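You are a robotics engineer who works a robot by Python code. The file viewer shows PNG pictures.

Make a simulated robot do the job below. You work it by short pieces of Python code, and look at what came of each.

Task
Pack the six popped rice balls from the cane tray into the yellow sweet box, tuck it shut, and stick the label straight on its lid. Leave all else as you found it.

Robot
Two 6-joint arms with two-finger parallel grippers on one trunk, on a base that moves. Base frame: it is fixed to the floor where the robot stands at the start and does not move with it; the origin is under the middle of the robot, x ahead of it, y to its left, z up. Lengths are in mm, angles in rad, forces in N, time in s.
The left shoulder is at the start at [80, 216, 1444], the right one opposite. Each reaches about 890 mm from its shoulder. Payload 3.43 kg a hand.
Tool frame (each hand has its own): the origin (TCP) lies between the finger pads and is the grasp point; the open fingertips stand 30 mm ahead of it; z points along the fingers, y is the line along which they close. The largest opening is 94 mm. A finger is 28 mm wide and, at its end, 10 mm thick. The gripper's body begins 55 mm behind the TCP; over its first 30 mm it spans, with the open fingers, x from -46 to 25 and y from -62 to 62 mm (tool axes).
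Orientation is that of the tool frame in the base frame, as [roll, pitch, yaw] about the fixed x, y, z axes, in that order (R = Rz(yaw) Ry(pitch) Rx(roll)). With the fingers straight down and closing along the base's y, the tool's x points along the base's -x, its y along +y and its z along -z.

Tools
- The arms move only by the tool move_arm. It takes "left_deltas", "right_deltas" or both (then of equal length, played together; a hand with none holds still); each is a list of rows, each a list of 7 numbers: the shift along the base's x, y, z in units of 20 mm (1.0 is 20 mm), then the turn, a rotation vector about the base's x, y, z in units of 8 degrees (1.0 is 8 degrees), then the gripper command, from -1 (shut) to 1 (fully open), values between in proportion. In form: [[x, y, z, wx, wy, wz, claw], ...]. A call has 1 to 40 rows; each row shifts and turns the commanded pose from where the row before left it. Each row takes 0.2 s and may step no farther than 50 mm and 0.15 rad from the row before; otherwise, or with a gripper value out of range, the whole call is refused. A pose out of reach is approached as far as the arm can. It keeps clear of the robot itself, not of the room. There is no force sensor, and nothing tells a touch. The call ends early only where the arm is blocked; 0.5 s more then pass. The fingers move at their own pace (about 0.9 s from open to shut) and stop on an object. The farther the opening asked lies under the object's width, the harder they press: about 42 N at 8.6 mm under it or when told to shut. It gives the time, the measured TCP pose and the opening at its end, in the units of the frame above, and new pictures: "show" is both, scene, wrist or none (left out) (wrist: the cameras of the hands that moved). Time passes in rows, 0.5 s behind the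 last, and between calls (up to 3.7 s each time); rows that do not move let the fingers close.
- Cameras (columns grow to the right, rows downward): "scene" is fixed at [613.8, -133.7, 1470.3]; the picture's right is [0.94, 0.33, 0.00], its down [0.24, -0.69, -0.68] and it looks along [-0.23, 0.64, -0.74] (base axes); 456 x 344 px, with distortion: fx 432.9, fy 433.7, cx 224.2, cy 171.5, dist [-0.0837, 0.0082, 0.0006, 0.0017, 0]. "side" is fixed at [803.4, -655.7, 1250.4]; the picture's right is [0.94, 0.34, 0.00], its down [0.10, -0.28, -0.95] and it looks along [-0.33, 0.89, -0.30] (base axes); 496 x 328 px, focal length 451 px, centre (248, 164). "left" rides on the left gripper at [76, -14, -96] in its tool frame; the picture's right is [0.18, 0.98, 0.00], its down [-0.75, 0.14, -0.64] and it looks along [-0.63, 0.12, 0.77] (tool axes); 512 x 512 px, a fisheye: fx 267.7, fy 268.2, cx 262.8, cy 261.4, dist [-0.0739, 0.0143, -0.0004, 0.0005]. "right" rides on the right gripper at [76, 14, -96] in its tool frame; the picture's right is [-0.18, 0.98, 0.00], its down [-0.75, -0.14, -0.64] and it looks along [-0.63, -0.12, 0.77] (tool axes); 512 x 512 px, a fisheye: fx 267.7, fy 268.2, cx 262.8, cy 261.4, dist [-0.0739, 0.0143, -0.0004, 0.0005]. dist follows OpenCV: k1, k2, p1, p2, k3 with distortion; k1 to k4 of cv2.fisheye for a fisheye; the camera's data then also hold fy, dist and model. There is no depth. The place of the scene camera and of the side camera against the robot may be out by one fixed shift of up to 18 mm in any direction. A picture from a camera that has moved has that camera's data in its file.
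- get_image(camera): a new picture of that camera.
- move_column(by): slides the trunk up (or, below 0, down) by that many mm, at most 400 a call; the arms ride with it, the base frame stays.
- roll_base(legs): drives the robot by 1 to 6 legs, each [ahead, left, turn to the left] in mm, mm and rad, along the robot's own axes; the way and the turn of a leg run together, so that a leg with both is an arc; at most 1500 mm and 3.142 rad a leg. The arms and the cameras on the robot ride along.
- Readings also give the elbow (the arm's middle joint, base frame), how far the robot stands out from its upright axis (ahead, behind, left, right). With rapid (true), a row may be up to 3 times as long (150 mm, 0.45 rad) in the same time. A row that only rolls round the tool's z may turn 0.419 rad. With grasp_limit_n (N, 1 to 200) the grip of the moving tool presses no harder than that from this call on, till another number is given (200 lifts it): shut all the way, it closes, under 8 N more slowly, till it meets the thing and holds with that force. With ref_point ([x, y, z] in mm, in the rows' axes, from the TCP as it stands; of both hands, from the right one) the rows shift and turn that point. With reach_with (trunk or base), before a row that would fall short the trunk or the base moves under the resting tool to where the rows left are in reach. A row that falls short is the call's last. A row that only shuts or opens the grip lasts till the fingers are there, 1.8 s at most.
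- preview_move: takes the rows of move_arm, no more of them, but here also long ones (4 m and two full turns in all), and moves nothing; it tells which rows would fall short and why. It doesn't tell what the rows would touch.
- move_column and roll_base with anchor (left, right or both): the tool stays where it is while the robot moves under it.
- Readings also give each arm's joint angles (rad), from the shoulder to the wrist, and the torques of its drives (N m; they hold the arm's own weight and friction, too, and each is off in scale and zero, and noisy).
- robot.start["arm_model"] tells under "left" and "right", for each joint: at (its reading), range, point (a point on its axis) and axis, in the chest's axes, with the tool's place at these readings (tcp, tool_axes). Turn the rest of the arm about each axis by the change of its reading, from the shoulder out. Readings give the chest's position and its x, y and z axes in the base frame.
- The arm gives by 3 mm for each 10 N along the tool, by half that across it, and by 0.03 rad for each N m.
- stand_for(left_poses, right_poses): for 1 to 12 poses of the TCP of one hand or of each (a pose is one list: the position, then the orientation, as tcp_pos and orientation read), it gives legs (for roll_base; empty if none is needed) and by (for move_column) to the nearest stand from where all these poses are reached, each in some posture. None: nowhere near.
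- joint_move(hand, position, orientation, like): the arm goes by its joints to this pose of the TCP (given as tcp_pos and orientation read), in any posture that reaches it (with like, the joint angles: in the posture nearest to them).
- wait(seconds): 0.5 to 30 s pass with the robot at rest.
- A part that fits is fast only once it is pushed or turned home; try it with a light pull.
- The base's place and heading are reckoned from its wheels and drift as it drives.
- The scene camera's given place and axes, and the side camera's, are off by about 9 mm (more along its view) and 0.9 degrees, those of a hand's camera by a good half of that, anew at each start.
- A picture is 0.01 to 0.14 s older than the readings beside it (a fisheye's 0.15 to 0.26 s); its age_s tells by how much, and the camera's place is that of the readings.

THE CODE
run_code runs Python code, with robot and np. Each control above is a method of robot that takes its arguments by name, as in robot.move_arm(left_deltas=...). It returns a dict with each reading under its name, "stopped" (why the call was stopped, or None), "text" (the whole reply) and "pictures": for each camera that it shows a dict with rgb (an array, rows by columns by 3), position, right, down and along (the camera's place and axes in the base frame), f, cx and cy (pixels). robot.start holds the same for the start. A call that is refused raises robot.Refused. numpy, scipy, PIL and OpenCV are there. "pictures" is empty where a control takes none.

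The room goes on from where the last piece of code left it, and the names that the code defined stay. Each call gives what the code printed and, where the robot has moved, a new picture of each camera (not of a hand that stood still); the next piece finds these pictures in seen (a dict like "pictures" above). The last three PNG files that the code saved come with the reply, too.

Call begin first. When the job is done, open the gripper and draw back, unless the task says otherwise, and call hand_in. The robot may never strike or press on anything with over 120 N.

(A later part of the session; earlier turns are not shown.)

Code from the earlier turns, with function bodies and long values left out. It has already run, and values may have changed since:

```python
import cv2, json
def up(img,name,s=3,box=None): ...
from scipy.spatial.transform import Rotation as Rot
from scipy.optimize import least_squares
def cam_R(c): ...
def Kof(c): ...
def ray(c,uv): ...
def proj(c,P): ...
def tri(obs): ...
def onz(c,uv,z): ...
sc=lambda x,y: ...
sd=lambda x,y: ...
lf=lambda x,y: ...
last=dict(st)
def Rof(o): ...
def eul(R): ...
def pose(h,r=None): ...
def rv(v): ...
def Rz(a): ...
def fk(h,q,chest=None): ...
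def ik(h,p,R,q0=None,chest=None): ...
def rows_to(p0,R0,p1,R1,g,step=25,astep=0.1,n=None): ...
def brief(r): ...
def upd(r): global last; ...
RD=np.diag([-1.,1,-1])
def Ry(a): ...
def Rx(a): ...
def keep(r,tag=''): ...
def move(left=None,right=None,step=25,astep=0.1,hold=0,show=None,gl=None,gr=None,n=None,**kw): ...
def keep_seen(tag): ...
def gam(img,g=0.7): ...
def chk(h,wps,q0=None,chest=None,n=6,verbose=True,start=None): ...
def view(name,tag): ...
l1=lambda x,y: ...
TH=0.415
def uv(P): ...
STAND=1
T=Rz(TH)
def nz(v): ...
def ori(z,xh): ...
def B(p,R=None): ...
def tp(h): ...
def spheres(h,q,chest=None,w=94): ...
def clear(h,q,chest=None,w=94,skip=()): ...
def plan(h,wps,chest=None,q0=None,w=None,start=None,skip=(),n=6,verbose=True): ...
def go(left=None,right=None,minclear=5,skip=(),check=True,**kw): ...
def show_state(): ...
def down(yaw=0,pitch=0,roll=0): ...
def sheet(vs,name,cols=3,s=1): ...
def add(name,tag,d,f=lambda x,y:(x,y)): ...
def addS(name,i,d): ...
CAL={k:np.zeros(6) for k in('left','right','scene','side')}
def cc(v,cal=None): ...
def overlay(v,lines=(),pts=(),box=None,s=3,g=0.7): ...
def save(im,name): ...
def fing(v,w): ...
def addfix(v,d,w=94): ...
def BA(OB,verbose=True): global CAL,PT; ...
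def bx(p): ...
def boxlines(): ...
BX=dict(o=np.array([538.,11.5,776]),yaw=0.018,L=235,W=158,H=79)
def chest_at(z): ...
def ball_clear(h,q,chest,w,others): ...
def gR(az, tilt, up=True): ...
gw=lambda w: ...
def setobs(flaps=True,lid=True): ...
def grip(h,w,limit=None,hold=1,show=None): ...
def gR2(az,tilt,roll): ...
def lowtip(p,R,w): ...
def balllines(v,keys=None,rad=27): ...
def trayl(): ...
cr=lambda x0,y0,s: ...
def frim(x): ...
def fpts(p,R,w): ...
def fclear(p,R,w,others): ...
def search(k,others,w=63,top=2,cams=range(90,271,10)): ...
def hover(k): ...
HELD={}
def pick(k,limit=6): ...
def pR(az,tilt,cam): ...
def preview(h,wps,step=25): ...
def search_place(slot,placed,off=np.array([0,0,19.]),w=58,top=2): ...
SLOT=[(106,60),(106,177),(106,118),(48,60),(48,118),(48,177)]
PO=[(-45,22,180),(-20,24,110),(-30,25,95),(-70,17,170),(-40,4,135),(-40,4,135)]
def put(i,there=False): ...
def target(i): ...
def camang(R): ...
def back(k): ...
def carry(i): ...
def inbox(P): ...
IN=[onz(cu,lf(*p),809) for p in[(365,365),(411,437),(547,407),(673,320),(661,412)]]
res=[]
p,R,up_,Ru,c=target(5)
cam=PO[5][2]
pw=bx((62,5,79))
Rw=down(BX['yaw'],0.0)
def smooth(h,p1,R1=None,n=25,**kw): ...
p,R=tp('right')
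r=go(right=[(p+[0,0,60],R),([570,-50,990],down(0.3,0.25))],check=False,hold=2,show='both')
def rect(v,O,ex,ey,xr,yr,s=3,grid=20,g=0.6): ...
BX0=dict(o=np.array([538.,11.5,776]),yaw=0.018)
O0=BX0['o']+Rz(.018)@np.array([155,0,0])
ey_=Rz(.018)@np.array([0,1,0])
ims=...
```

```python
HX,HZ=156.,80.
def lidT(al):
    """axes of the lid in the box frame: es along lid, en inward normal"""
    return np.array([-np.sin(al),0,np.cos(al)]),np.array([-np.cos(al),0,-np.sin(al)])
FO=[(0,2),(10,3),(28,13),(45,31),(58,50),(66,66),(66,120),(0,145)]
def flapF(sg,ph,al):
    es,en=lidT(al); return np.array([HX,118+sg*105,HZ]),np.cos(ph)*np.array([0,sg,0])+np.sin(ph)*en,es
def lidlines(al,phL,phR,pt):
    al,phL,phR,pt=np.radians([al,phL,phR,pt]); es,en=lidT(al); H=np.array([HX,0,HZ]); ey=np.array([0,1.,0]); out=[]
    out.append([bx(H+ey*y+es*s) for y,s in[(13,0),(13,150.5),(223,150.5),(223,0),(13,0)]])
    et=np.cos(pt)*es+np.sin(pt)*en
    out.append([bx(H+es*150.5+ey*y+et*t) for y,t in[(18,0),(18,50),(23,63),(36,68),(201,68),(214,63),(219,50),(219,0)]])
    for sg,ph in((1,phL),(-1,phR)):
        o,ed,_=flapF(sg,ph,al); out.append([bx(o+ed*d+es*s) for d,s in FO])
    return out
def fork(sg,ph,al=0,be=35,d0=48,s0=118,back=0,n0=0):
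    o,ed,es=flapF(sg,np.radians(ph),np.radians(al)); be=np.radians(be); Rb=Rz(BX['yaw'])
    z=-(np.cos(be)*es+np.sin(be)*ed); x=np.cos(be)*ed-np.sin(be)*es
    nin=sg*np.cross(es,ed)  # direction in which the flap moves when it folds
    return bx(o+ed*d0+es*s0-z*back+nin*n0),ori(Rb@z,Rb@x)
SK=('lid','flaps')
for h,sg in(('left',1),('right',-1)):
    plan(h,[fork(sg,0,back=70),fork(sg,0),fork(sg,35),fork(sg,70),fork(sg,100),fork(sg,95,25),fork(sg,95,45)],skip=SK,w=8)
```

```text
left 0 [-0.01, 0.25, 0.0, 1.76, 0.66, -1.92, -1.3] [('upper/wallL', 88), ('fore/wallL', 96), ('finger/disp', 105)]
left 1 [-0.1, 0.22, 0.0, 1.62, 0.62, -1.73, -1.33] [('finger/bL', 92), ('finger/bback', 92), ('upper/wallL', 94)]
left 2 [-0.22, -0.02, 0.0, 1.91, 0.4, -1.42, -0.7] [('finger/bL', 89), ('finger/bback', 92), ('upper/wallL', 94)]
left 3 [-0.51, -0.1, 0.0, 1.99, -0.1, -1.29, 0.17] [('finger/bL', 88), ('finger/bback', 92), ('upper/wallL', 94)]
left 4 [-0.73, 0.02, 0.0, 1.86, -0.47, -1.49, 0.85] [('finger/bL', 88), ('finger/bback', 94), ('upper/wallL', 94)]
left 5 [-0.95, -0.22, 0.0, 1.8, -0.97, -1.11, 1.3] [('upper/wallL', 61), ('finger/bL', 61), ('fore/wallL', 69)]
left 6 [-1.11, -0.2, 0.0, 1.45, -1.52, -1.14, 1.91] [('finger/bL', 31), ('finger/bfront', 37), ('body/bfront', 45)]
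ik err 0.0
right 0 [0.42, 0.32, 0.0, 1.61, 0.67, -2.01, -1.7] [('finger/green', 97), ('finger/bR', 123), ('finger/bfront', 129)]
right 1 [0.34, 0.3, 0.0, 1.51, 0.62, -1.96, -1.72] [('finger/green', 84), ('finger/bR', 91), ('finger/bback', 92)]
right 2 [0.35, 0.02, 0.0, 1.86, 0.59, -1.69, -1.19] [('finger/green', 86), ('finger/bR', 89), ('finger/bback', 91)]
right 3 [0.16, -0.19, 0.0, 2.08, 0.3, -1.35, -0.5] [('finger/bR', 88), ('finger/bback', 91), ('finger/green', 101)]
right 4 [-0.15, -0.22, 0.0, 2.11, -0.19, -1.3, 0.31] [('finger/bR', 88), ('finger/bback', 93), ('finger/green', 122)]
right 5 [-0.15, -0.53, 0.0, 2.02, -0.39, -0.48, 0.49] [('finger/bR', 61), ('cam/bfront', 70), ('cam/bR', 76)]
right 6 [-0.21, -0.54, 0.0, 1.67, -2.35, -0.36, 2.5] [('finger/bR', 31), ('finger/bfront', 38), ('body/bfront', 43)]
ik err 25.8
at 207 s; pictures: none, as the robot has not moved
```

```python
def chest_uv(u,v,z): return T@np.array([u,v,z],float),T.copy()
for cuv in [(100,130,1440),(70,130,1400),(70,130,1350),(40,130,1380)]:
    ch=chest_uv(*cuv); print(cuv)
    for h,sg in(('left',1),):
        w=[fork(sg,0,back=70),fork(sg,0),fork(sg,50),fork(sg,100),fork(sg,95,25),fork(sg,95,45)]
        plan(h,w,skip=SK,w=8,chest=ch,start=w[0],q0=[0,0.3,0,1.6,0.6,-1.8,-1.3])
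```

```text
(100, 130, 1440)
left 0 [0.19, 0.49, 0.0, 1.39, 0.65, -1.92, -1.53] [('fore/wallL', 101), ('cam/wallL', 120), ('wrist/wallL', 126)]
left 1 [0.11, 0.45, 0.0, 1.27, 0.62, -1.75, -1.56] [('finger/bL', 92), ('finger/bback', 92), ('fore/wallL', 108)]
left 2 [-0.01, 0.09, 0.0, 1.79, 0.37, -1.38, -0.65] [('finger/bL', 88), ('finger/bback', 91), ('cam/disp', 131)]
left 3 [-0.38, 0.07, 0.0, 1.81, -0.32, -1.36, 0.56] [('finger/bL', 88), ('finger/bback', 92), ('cam/bfront', 134)]
left 4 [-0.49, -0.22, 0.0, 1.81, -0.73, -0.76, 0.93] [('finger/bL', 61), ('cam/bfront', 72), ('cam/bL', 76)]
left 5 [-0.59, -0.26, 0.0, 1.49, -1.72, -0.65, 1.95] [('finger/bL', 31), ('finger/bfront', 37), ('body/bfront', 45)]
ik err 0.0
(70, 130, 1400)
left 0 [0.18, 0.6, 0.0, 1.32, 0.66, -1.95, -1.49] [('fore/wallL', 101), ('cam/wallL', 120), ('wrist/wallL', 126)]
left 1 [0.11, 0.56, 0.0, 1.22, 0.63, -1.79, -1.52] [('finger/bL', 92), ('finger/bback', 92), ('fore/wallL', 108)]
left 2 [-0.01, 0.19, 0.0, 1.78, 0.37, -1.48, -0.61] [('finger/bL', 88), ('finger/bback', 91), ('cam/disp', 131)]
left 3 [-0.35, 0.17, 0.0, 1.81, -0.3, -1.45, 0.5] [('finger/bL', 88), ('finger/bback', 92), ('cam/bfront', 134)]
left 4 [-0.44, -0.16, 0.0, 1.87, -0.61, -0.83, 0.76] [('finger/bL', 61), ('cam/bfront', 72), ('cam/bL', 76)]
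left 5 [-0.52, -0.23, 0.0, 1.61, -1.54, -0.58, 1.72] [('finger/bL', 31), ('finger/bfront', 37), ('body/bfront', 45)]
ik err 0.0
(70, 130, 1350)
left 0 [0.18, 0.63, 0.0, 1.41, 0.7, -2.01, -1.4] [('fore/wallL', 100), ('cam/wallL', 121), ('wrist/wallL', 126)]
left 1 [0.11, 0.58, 0.0, 1.34, 0.65, -1.9, -1.43] [('finger/bL', 92), ('finger/bback', 92), ('fore/wallL', 107)]
left 2 [-0.01, 0.24, 0.0, 1.88, 0.36, -1.62, -0.56] [('finger/bL', 88), ('finger/bback', 91), ('cam/disp', 131)]
left 3 [-0.35, 0.22, 0.0, 1.91, -0.3, -1.59, 0.46] [('finger/bL', 88), ('finger/bback', 92), ('cam/bfront', 134)]
left 4 [-0.44, -0.14, 0.0, 2.01, -0.55, -0.96, 0.65] [('finger/bL', 61), ('cam/bfront', 72), ('cam/bL', 76)]
left 5 [-0.52, -0.26, 0.0, 1.8, -1.31, -0.6, 1.44] [('finger/bL', 31), ('finger/bfront', 37), ('body/bfront', 45)]
ik err 10.5
(40, 130, 1380)
left 0 [0.17, 0.71, 0.0, 1.2, 0.65, -1.93, -1.49] [('fore/wallL', 101), ('cam/wallL', 120), ('wrist/wallL', 126)]
left 1 [0.1, 0.66, 0.0, 1.1, 0.62, -1.77, -1.53] [('finger/bL', 92), ('finger/bback', 92), ('fore/wallL', 108)]
left 2 [-0.01, 0.29, 0.0, 1.71, 0.37, -1.5, -0.6] [('finger/bL', 88), ('finger/bback', 91), ('cam/disp', 131)]
left 3 [-0.33, 0.26, 0.0, 1.75, -0.29, -1.47, 0.47] [('finger/bL', 88), ('finger/bback', 92), ('cam/bfront', 134)]
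left 4 [-0.4, -0.08, 0.0, 1.86, -0.55, -0.86, 0.67] [('finger/bL', 61), ('cam/bfront', 72), ('cam/bL', 76)]
left 5 [-0.47, -0.18, 0.0, 1.62, -1.43, -0.54, 1.58] [('finger/bL', 31), ('finger/bfront', 37), ('body/bfront', 45)]
ik err 0.0
at 207 s; pictures: none, as the robot has not moved
```

```python
T0=np.zeros(3); FR={0:(T.copy(),T0.copy()),1:(T.copy(),T0.copy())}
def uv(P): return T.T@(np.array(P,float)-T0)
def B(p,R=None): return (T@np.array(p,float)+T0 if p is not None else None, T@R if R is not None else None)
def tp(h):
    p,R=pose(h); return uv(p),T.T@R
_sph=spheres
def spheres(h,q,chest=None,w=94): return [(n,p-T.T@T0,r) for n,p,r in _sph(h,q,chest,w)]
def cc(v,cal=None,fr=None):
    x=(cal or CAL)[v['name']]; R=cam_R(v); c=dict(v)
    Tv,t0=fr or (FR[v.get('stand',STAND)] if v['name'] in('left','right') else FR[1])
    c['position']=Tv.T@(np.array(v['position'])+R.T@x[:3]-t0); R2=rv(x[3:]).T@R@Tv
    c['right'],c['down'],c['along']=R2; return c
r=upd(robot.roll_base(legs=[[-112,-93,0]])); print(r['stopped'],r['robot x, y, heading'])
STAND=2; FR[2]=(T.copy(),T0.copy())
r=upd(robot.move_column(by=-40,anchor='both')); print(r['stopped'])
r=go(left=([590,385,985],down(0,0.2)),right=([580,-110,970],down(0,0.2)),gl=1,gr=1,hold=2,show='both'); keep(r,'r0'); show_state()
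ptsL=[PT[k] for k in('A','B','C','D','tc','dfr','wc')]; ptsR=[PT[k] for k in('m1','m2','m3','bc','bc2')]
save(overlay(view('left','r0'),boxlines(),pts=ptsL,box=(0,30,480,330),s=3),'a.png');save(overlay(view('right','r0'),boxlines(),pts=ptsR,box=(20,30,500,330),s=3),'b.png')
```

```text
None [9.2, 143.8, 0.427]
None
left [590.1 384.1 986.6] z [0.2, 0.0, -0.98] x [-0.98, 0.0, -0.2] w 93.9 q [0.09, 0.22, 0.0, 1.89, 0.02, -1.91, -0.09]
right [ 578.7 -110.4  969.8] z [0.2, 0.0, -0.98] x [-0.98, 0.0, -0.2] w 93.5 q [0.07, 0.16, 0.0, 1.92, 0.02, -1.87, -0.05]
chest [  66.5  128.5 1400.6] t 212.5
at 212 s; pictures: scene, right, left, side, a.png, b.png
```

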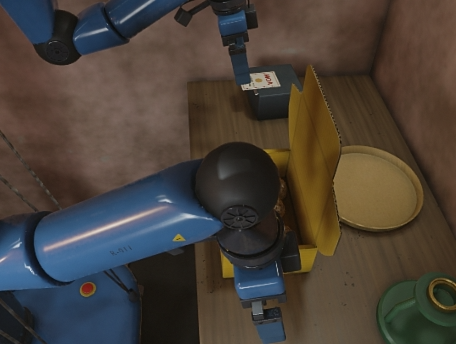

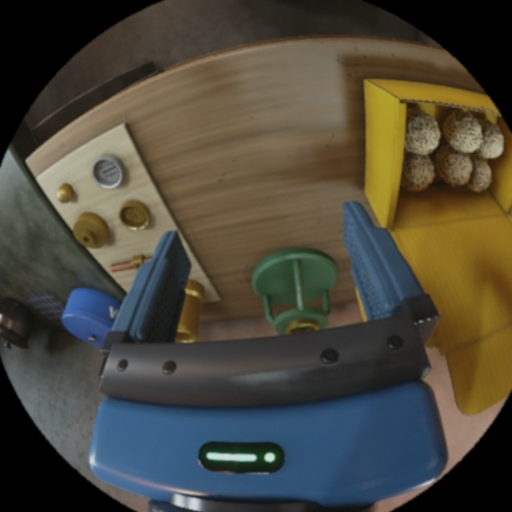

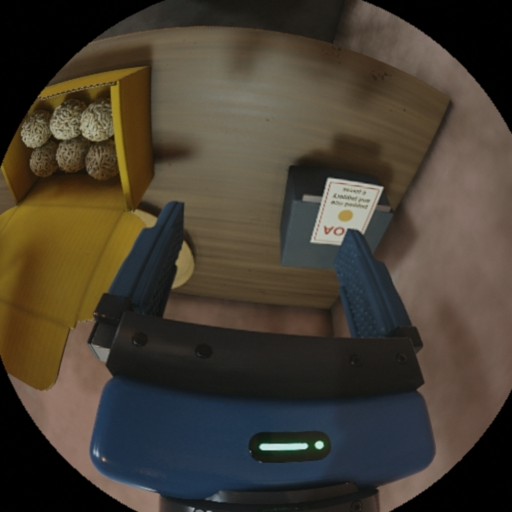

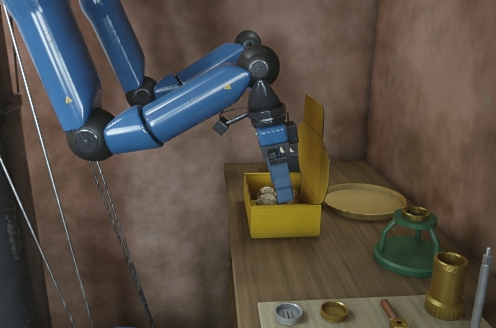

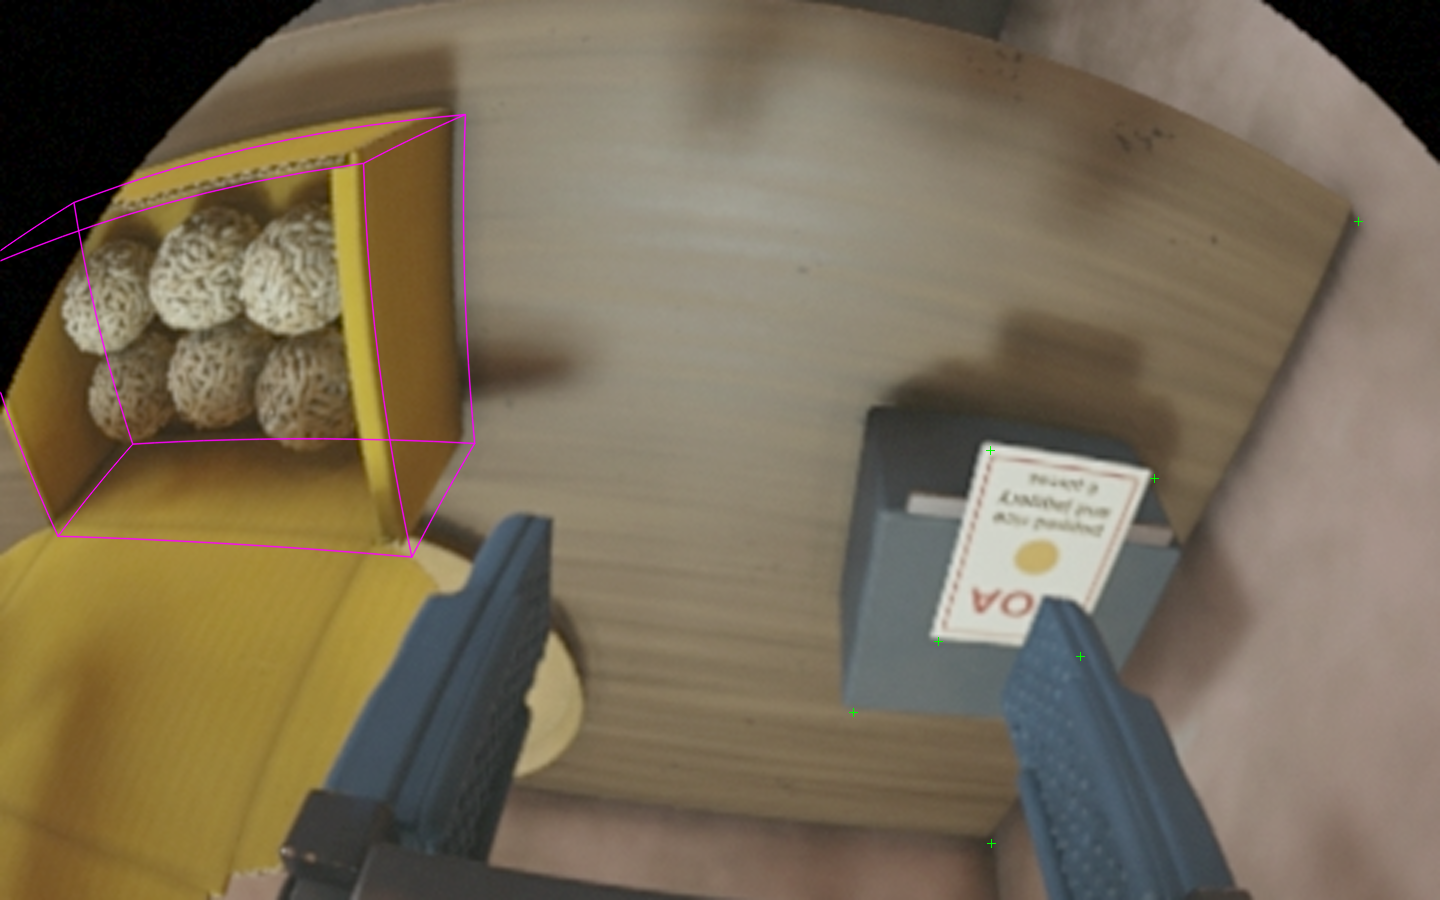

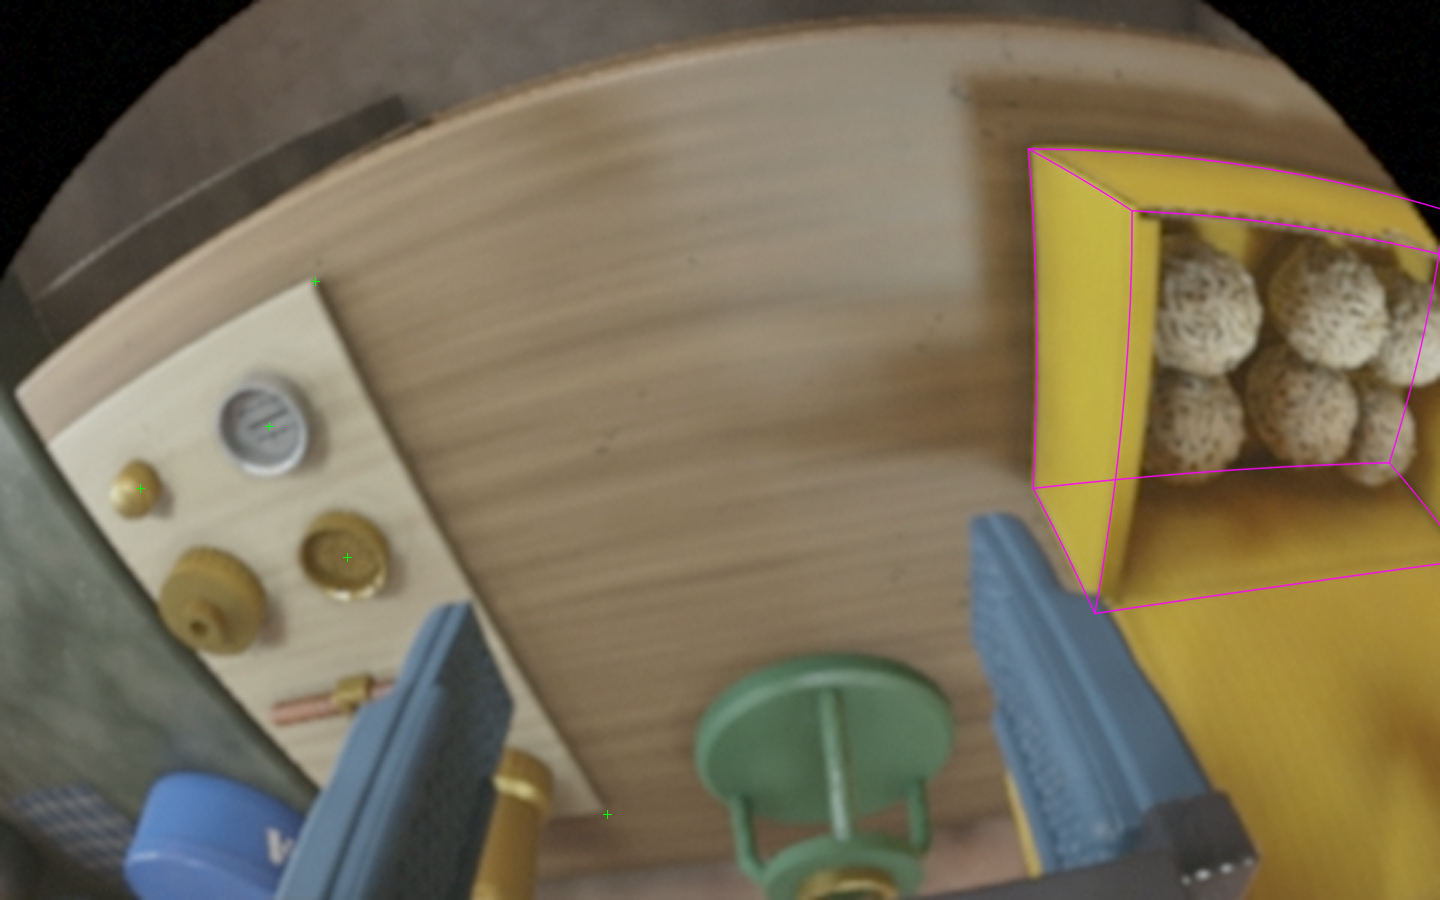

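```python
vl,vr=view('left','r0'),view('right','r0'); fl,fr_=cr(0,30,3),cr(20,30,3)
ob=[(vl,PT[k],fl(*p)) for k,p in dict(A=(1151,469),B=(984,442),C=(930,637),tc=(1353,208),dfr=(846,710),wc=(985,836)).items()]+[(vr,PT[k],fr_(*p)) for k,p in dict(m1=(264,425),m2=(344,556),m3=(134,491),bc=(313,279),bc2=(602,812)).items()]
mk=lambda x:(Rz(TH+x[2]),np.array([x[0],x[1],0]))
s=least_squares(lambda x:np.ravel([proj(cc(v,fr=mk(x)),P)[0]-q for v,P,q in ob]),[0,0,0],x_scale=[1,1,.002]); print(s.x[:2],s.x[2],s.fun)
T,T0=mk(s.x); FR[2]=(T.copy(),T0.copy())
def fitbox(ob):
    def f(x):
        return np.ravel([proj(cc(v),np.r_[x[:2],776]+Rz(x[2])@np.array(P,float))[0]-q for v,P,q in ob])
    s=least_squares(f,[*BX['o'][:2],BX['yaw']],x_scale=[1,1,.005]); print('box',s.x[:2],round(s.x[2],4),s.fun)
    BX['o']=np.r_[s.x[:2],776]; BX['yaw']=s.x[2]
fitbox([(vl,(0,235,0),fl(447,108)),(vl,(0,235,79),fl(357,151)),(vl,(158,235,0),fl(463,432)),(vl,(158,235,79),fl(403,541)),
        (vr,(0,0,0),fr_(1029,150)),(vr,(0,0,79),fr_(1135,213)),(vr,(158,0,0),fr_(1035,487)),(vr,(158,0,79),fr_(1097,605))])
setobs()
wl=[([650,380,1030],Rz(-0.8)@Ry(-0.45)@RD),fork(1,0,back=75)]; wr=[([650,-120,1030],Rz(0.8)@Ry(-0.45)@RD),fork(-1,0,back=75)]
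plan('left',wl,w=30);plan('right',wr,w=30);
```

```text
[ 0.2 -4.5] 0.0019027759665051472 [-0.4  0.5 -0.2 -0.2  1.1 -0.3  0.6  1.6  0.6 -0.9  1.7  1.6 -0.7  0.3
 -0.9  0.2  0.4 -0.7 -2.   0.8  0.3  0.6]
box [540.5  12.3] 0.0313 [ 4.2 -1.1 -0.3  0.   3.5  1.1  2.2  2.4 -2.5 -1.2 -3.6 -1.8 -0.7 -0.1
 -0.8  2.2]
left 0 [0.2, 0.36, 0.0, 1.77, 0.4, -1.86, -0.84] [('finger/flaps', 51), ('body/flaps', 88), ('fore/wallL', 100)]
left 1 [0.18, 0.6, 0.0, 1.33, 0.66, -1.96, -1.47] [('finger/flaps', 13), ('finger/lid', 60), ('body/lid', 90)]
ik err 0.0
right 0 [0.24, 0.36, 0.0, 1.78, 0.4, -1.87, -0.86] [('finger/flaps', 61), ('body/flaps', 86), ('body/lid', 110)]
right 1 [0.18, 0.65, 0.0, 1.25, 0.65, -1.96, -1.54] [('finger/flaps', 15), ('finger/lid', 66), ('body/lid', 96)]
ik err 0.0
at 212 s; pictures: none, as the robot has not moved
```

```python
r=go(left=wl,right=wr,gl=gw(30),gr=gw(30),hold=2,show='both'); keep(r,'f0'); show_state()
def both(tag,ll,box=(60,20,460,380),s=2.4,name='a.png'):
    a=overlay(view('left',tag),boxlines()+ll,box=box,s=s,g=.55); b=overlay(view('right',tag),boxlines()+ll,box=box,s=s)
    save(np.hstack([a,b]),name)
def fixed(tag,ll,name='b.png'):
    a=overlay(view('scene',tag),ll,box=(180,50,400,300),s=4,g=.6); b=overlay(view('side',tag),ll,box=(200,70,380,270),s=5,g=.6)
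    save(np.hstack([a,b]),name)
both('f0',lidlines(0,0,0,0)); fixed('f0',boxlines()+lidlines(0,0,0,0))
```

```text
left [ 687.4  332.4 1034.2] z [0.01, -0.57, -0.82] x [-0.02, 0.82, -0.57] w 30.8 q [0.18, 0.61, 0.0, 1.33, 0.66, -1.96, -1.48]
right [ 699.3  -59.2 1035.2] z [-0.01, 0.57, -0.82] x [0.03, -0.82, -0.57] w 30.8 q [0.18, 0.64, 0.0, 1.27, 0.65, -1.96, -1.53]
chest [  68.4  132.7 1400.6] t 216.9
Traceback (most recent call last):
  File "code50", line 9, in <module>
    both('f0',lidlines(0,0,0,0)); fixed('f0',boxlines()+lidlines(0,0,0,0))
                                  ~~~~~^^^^^^^^^^^^^^^^^^^^^^^^^^^^^^^^^^^
  File "code50", line 7, in fixed
    a=overlay(view('scene',tag),ll,box=(180,50,400,300),s=4,g=.6); b=overlay(view('side',tag),ll,box=(200,70,380,270),s=5,g=.6)
                                                                             ~~~~^^^^^^^^^^^^
  File "code7", line 2, in view
    def view(name,tag): return [v for v in VIEWS if v['name']==name and v['tag']==tag][-1]
                               ~~~~~~~~~~~~~~~~~~~~~~~~~~~~~~~~~~~~~~~~~~~~~~~~~~~~~~~^^^^
IndexError: list index out of range
at 217 s; pictures: scene, right, left, side, a.png
```

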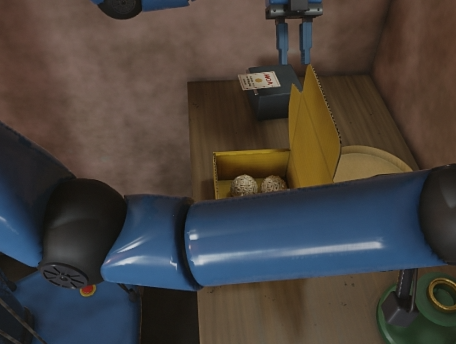

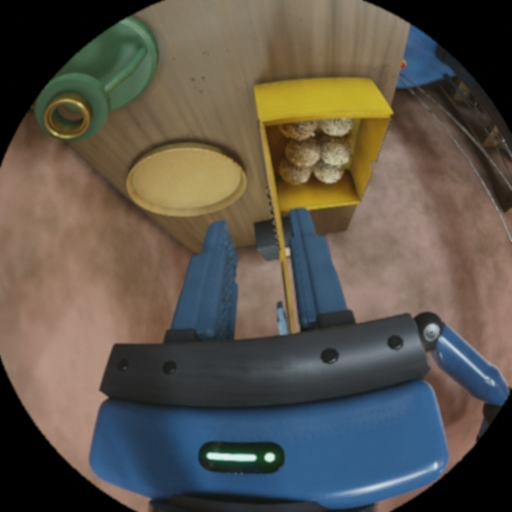

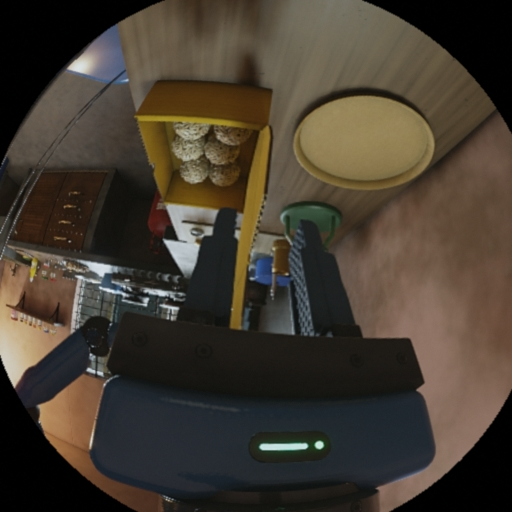

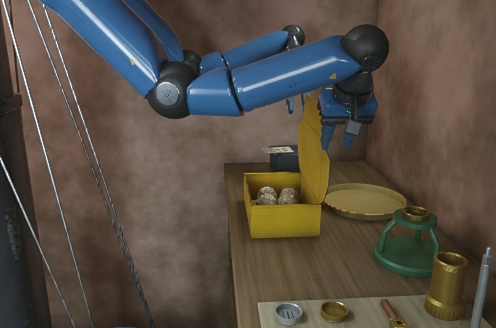

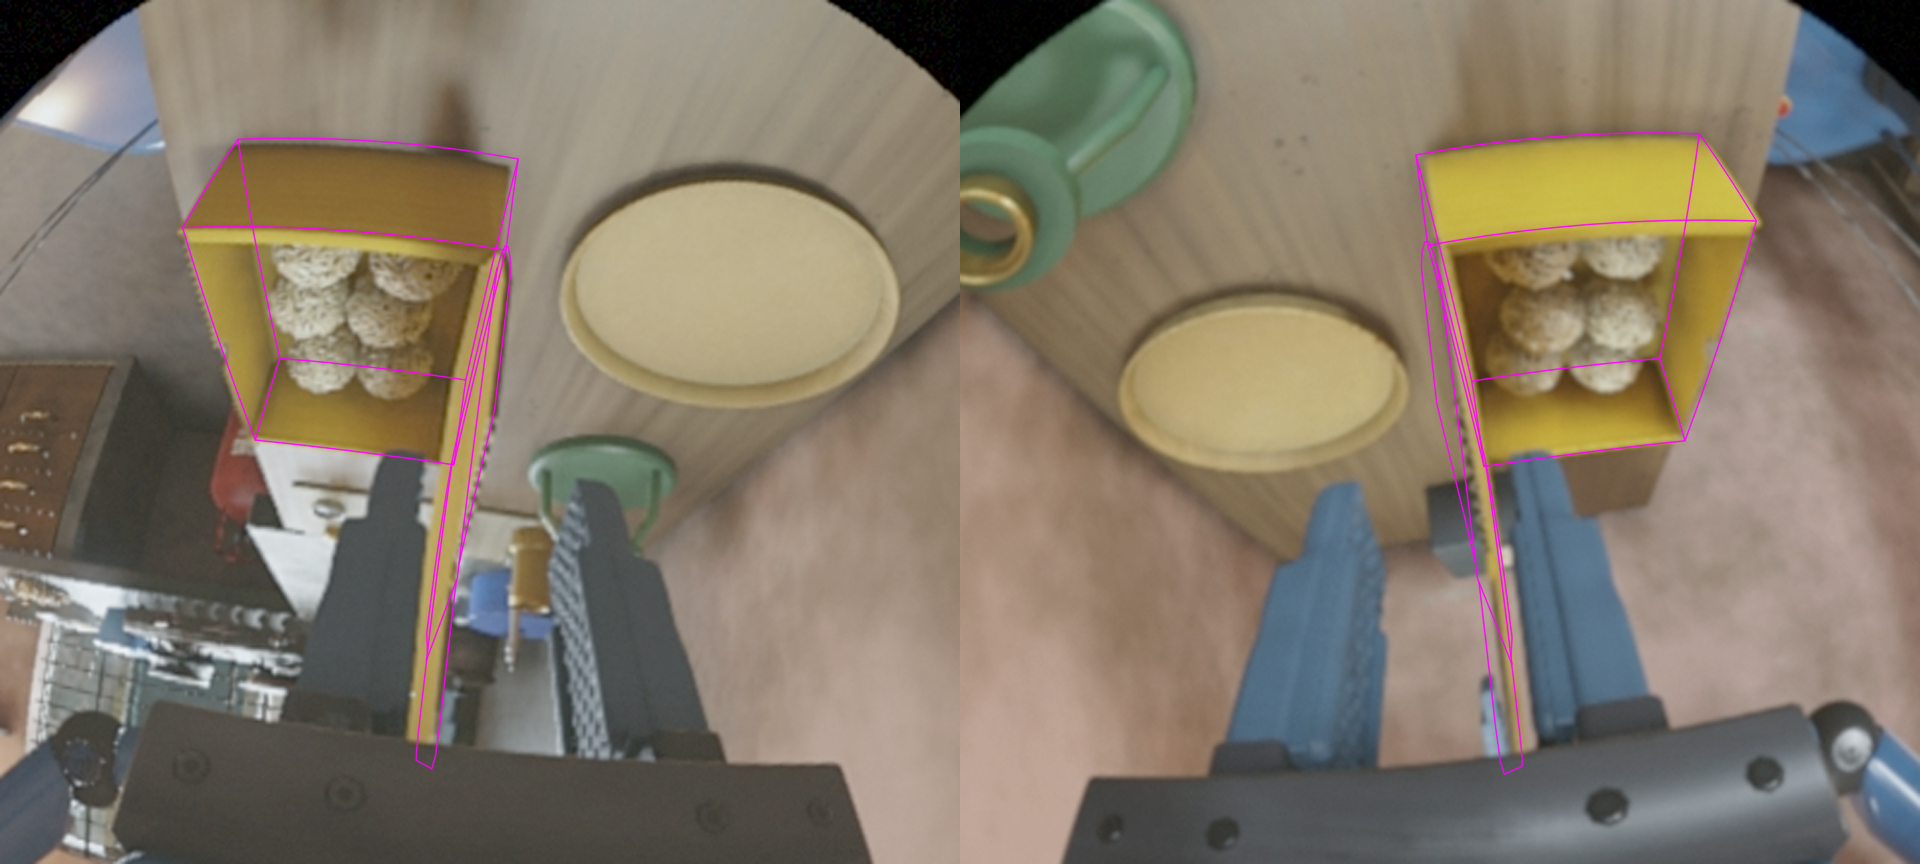

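```python
def snap(tag,cams=('scene','side','left','right')):
    for c_ in cams: keep(robot.get_image(camera=c_),tag)
v1,v2=view('left','f0'),view('right','f0'); ff=cr(60,20,2.4)
obb=[(vl,(0,1,0),fl(447,108)),(vl,(0,1,1),fl(357,151)),(vl,(1,1,0),fl(463,432)),(vl,(1,1,1),fl(403,541)),
 (vr,(0,0,0),fr_(1029,150)),(vr,(0,0,1),fr_(1135,213)),(vr,(1,0,0),fr_(1035,487)),(vr,(1,0,1),fr_(1097,605)),
 (v1,(0,1,0),ff(239,143)),(v1,(1,1,0),ff(510,167)),(v1,(0,1,1),ff(181,231)),(v1,(1,1,1),ff(497,252)),(v1,(0,0,1),ff(254,440)),
 (v2,(1,0,0),ff(460,155)),(v2,(0,0,0),ff(742,134)),(v2,(0,0,1),ff(800,222)),(v2,(1,0,1),ff(477,248)),(v2,(0,1,1),ff(725,440))]
def f(x): return np.ravel([proj(cc(v),np.r_[x[:2],x[6]]+Rz(x[2])@(np.array(P)*x[3:6]))[0]-q for v,P,q in obb])
s=least_squares(f,[540,12,.02,157,235,79,776],x_scale=[1,1,.005,1,1,1,1]); print(s.x,s.x[2],s.fun)
for v,sg,q in((v1,1,ff(481,470)),(v2,-1,ff(505,440))):
    o,d=ray(cc(v),q); P=o+d*((11.5+118+sg*171)-o[1])/d[1]; print('flap edge',P)
```

```text
[540.4  13.3   0.  154.2 232.4  76.3 779.8] 0.02929960492730353 [ 1.5 -0.1 -2.4  1.   1.1  0.5 -0.   0.8 -0.3 -0.5 -2.  -1.4  0.7 -0.8
  0.4  0.5 -1.2  0.6  0.1 -1.5  0.7 -0.1  0.1  0.4  0.1  0.1  1.4  1.1
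 -0.4  1.7 -1.5  0.5 -0.4 -0.9 -0.2  0.2]
flap edge [686.4 300.5 992.5]
flap edge [691.5 -41.5 991.8]
at 217 s; pictures: none, as the robot has not moved
```

```python
BX.update(o=np.array([540.,13,776]),yaw=0.024,L=233,W=155,H=80); HX=152.5; YC=116.5
def flapF(sg,ph,al):
    es,en=lidT(al); return np.array([HX,YC+sg*104.5,HZ]),np.cos(ph)*np.array([0,sg,0])+np.sin(ph)*en,es
def lidlines(al,phL,phR,pt):
    al,phL,phR,pt=np.radians([al,phL,phR,pt]); es,en=lidT(al); H=np.array([HX,YC,HZ]); ey=np.array([0,1.,0]); out=[]
    out.append([bx(H+ey*y+es*s) for y,s in[(-104.5,0),(-104.5,150.5),(104.5,150.5),(104.5,0),(-104.5,0)]])
    et=np.cos(pt)*es+np.sin(pt)*en
    out.append([bx(H+es*150.5+ey*y+et*t) for y,t in[(-100,0),(-100,50),(-95,63),(-82,68),(82,68),(95,63),(100,50),(100,0)]])
    for sg,ph in((1,phL),(-1,phR)):
        o,ed,_=flapF(sg,ph,al); out.append([bx(o+ed*d+es*s) for d,s in FO])
    return out
def forks(seq,**kw):
    """seq: list of (phL,phR,al)"""
    return go(left=[fork(1,a,c) for a,b,c in seq],right=[fork(-1,b,c) for a,b,c in seq],check=False,**kw)
go(left=fork(1,0,back=20),right=fork(-1,0,back=20),check=False,step=15)
forks([(0,0,0)],step=10)
forks([(0,0,0)],gl=gw(8),gr=gw(8),hold=5)
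snap('f1'); show_state()
forks([(a,a,0) for a in range(5,41,5)],hold=1); snap('f2'); show_state()
both('f1',lidlines(0,0,0,0),name='c.png'); both('f2',lidlines(0,40,40,0)); fixed('f2',boxlines()+lidlines(0,40,40,0))
```

```text
left [686.4 284.5 974.5] z [0.01, -0.57, -0.82] x [-0.01, 0.82, -0.57] w 7.2 q [0.09, 0.55, 0.0, 1.23, 0.62, -1.79, -1.52]
right [694.  -19.6 974.1] z [-0.01, 0.57, -0.82] x [0.02, -0.82, -0.57] w 8.5 q [0.11, 0.58, 0.0, 1.18, 0.62, -1.8, -1.56]
chest [  68.4  132.7 1400.7] t 222.0
left [655.1 275.  974.7] z [0.38, -0.43, -0.82] x [-0.54, 0.61, -0.58] w 10.9 q [0.03, 0.24, 0.0, 1.71, 0.46, -1.54, -0.8]
right [661.2  -8.7 974.6] z [0.36, 0.45, -0.82] x [-0.51, -0.64, -0.57] w 8.1 q [0.05, 0.26, 0.0, 1.69, 0.48, -1.56, -0.85]
chest [  68.2  132.5 1400.6] t 225.0
at 225 s; pictures: scene, right, left, side, c.png, a.png, b.png
```

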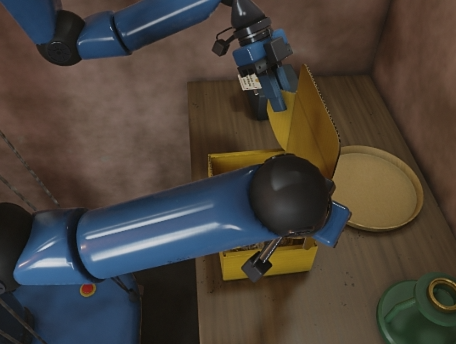

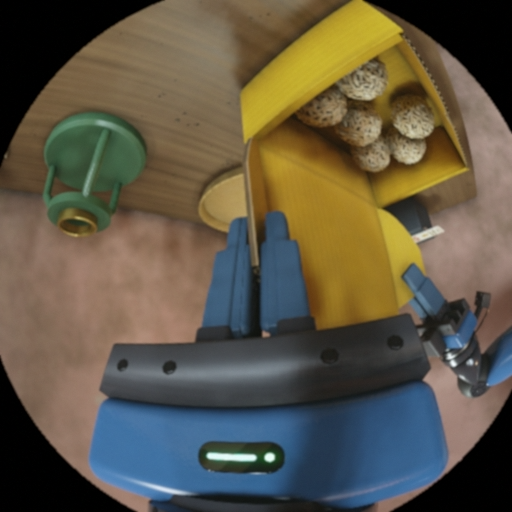

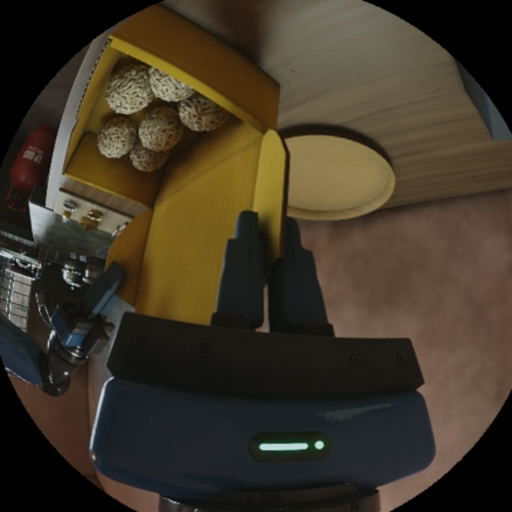

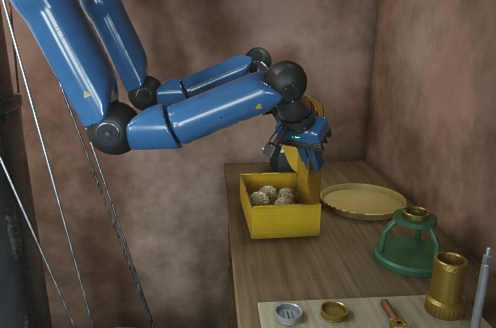

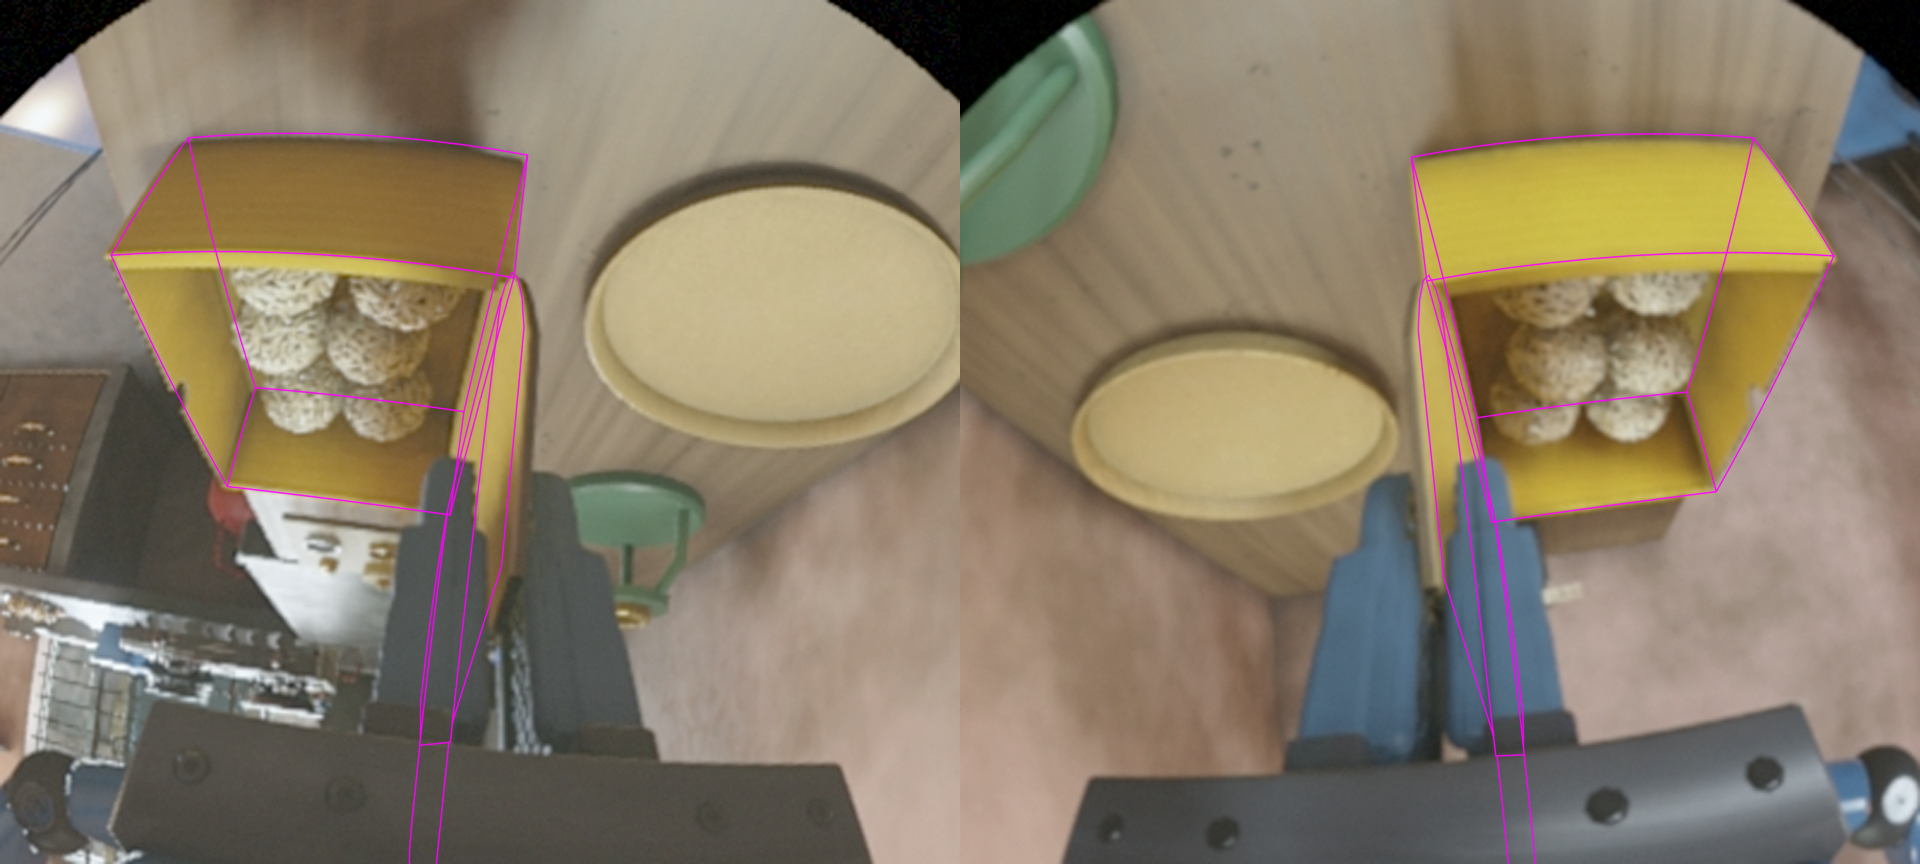

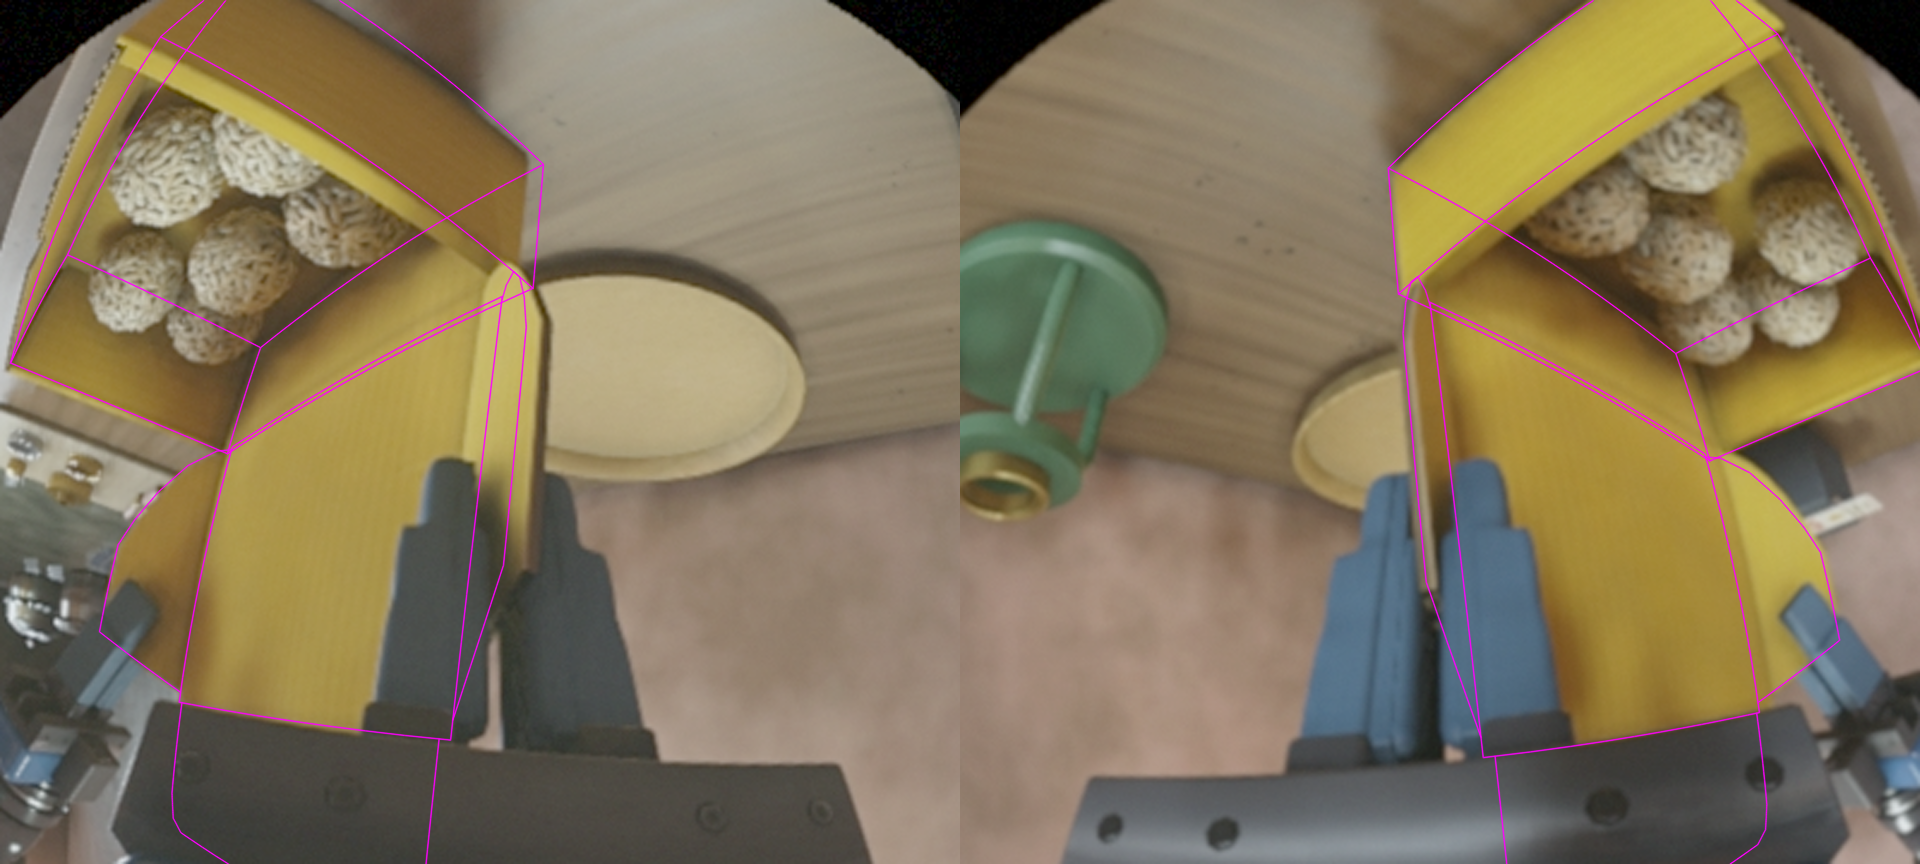

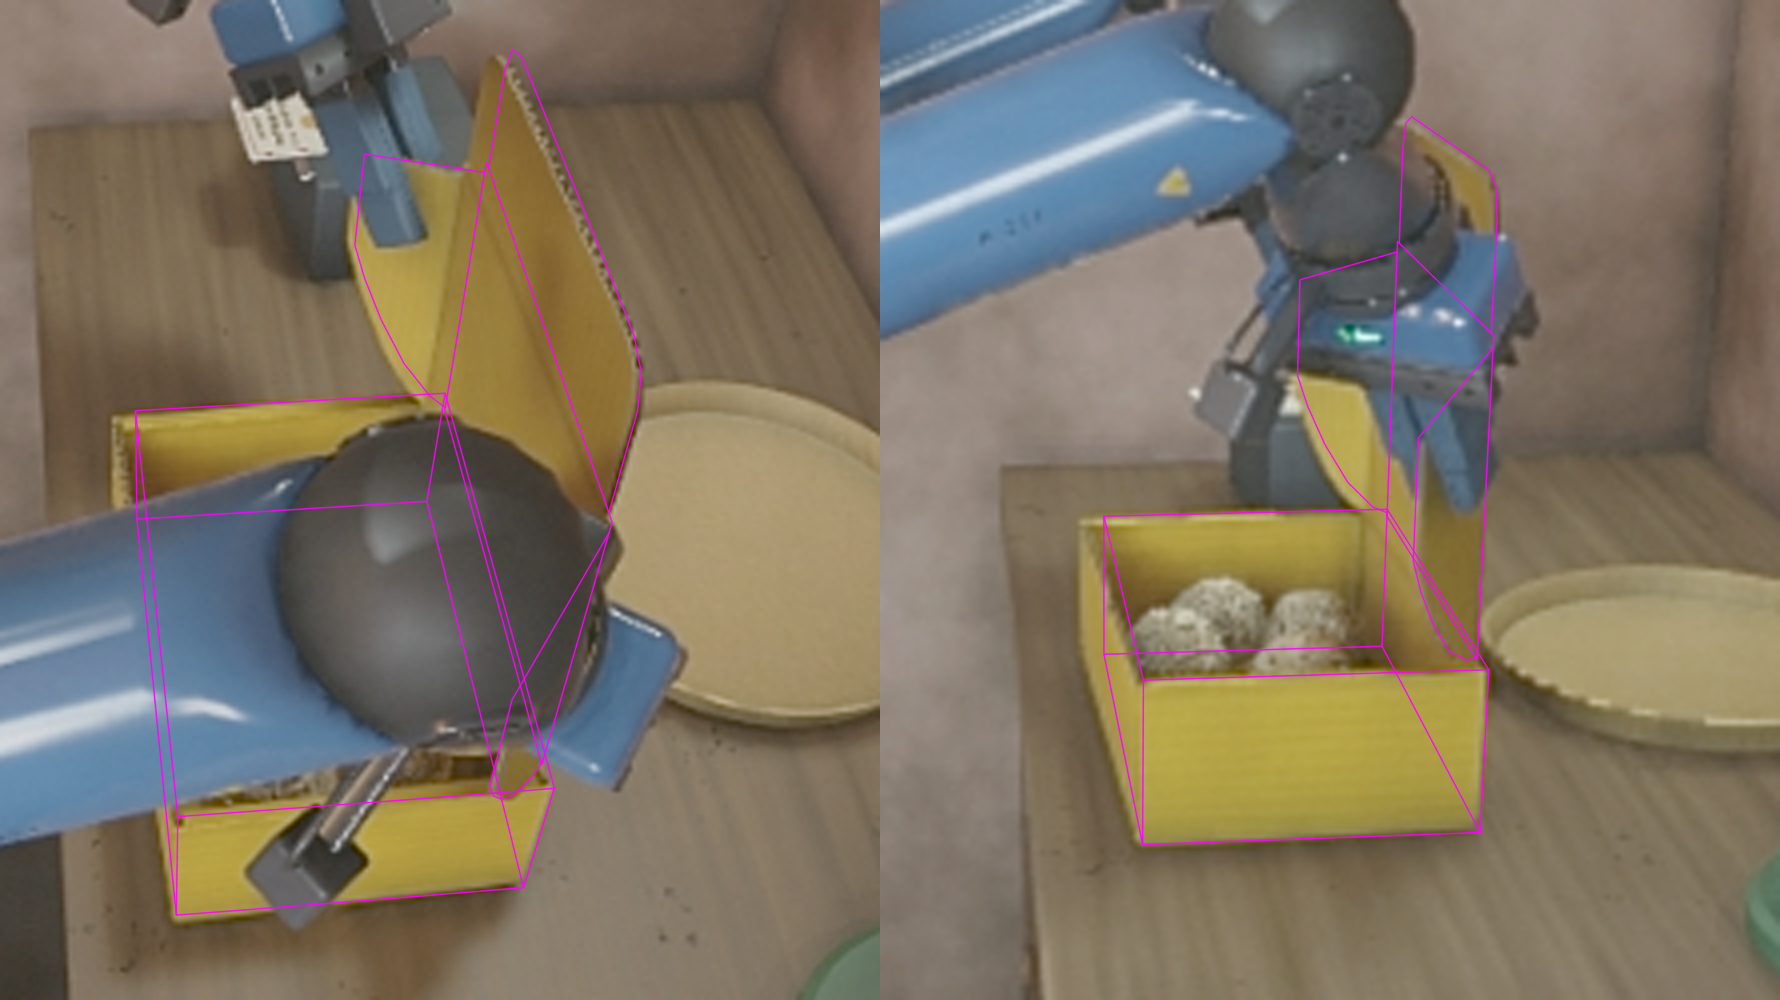

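```python
forks([(40,40,0)],gl=gw(3.5),gr=gw(3.5),hold=5,grasp_limit_n=25); show_state()
forks([(a,a,0) for a in range(44,71,4)]+[(70,70,0)],hold=1); snap('f3'); show_state()
both('f3',lidlines(0,70,70,0),box=(60,0,460,360)); fixed('f3',boxlines()+lidlines(0,70,70,0))
```

```text
left [655.3 273.3 975.4] z [0.38, -0.43, -0.82] x [-0.54, 0.62, -0.57] w 6.9 q [0.02, 0.24, 0.0, 1.72, 0.45, -1.54, -0.79]
right [662.9  -7.1 975. ] z [0.36, 0.45, -0.82] x [-0.51, -0.64, -0.57] w 6.6 q [0.05, 0.26, 0.0, 1.68, 0.48, -1.55, -0.85]
chest [  68.   132.8 1400.6] t 226.3
left [642.9 252.1 975.3] z [0.54, -0.18, -0.82] x [-0.78, 0.26, -0.57] w 7.0 q [-0.16, 0.13, 0.0, 1.86, 0.1, -1.39, -0.16]
right [646.9  11.6 973.5] z [0.54, 0.21, -0.82] x [-0.76, -0.3, -0.58] w 6.6 q [-0.13, 0.13, 0.0, 1.85, 0.13, -1.39, -0.22]
chest [  66.9  132.5 1400. ] t 228.4
at 228 s; pictures: scene, right, left, side, a.png, b.png
```

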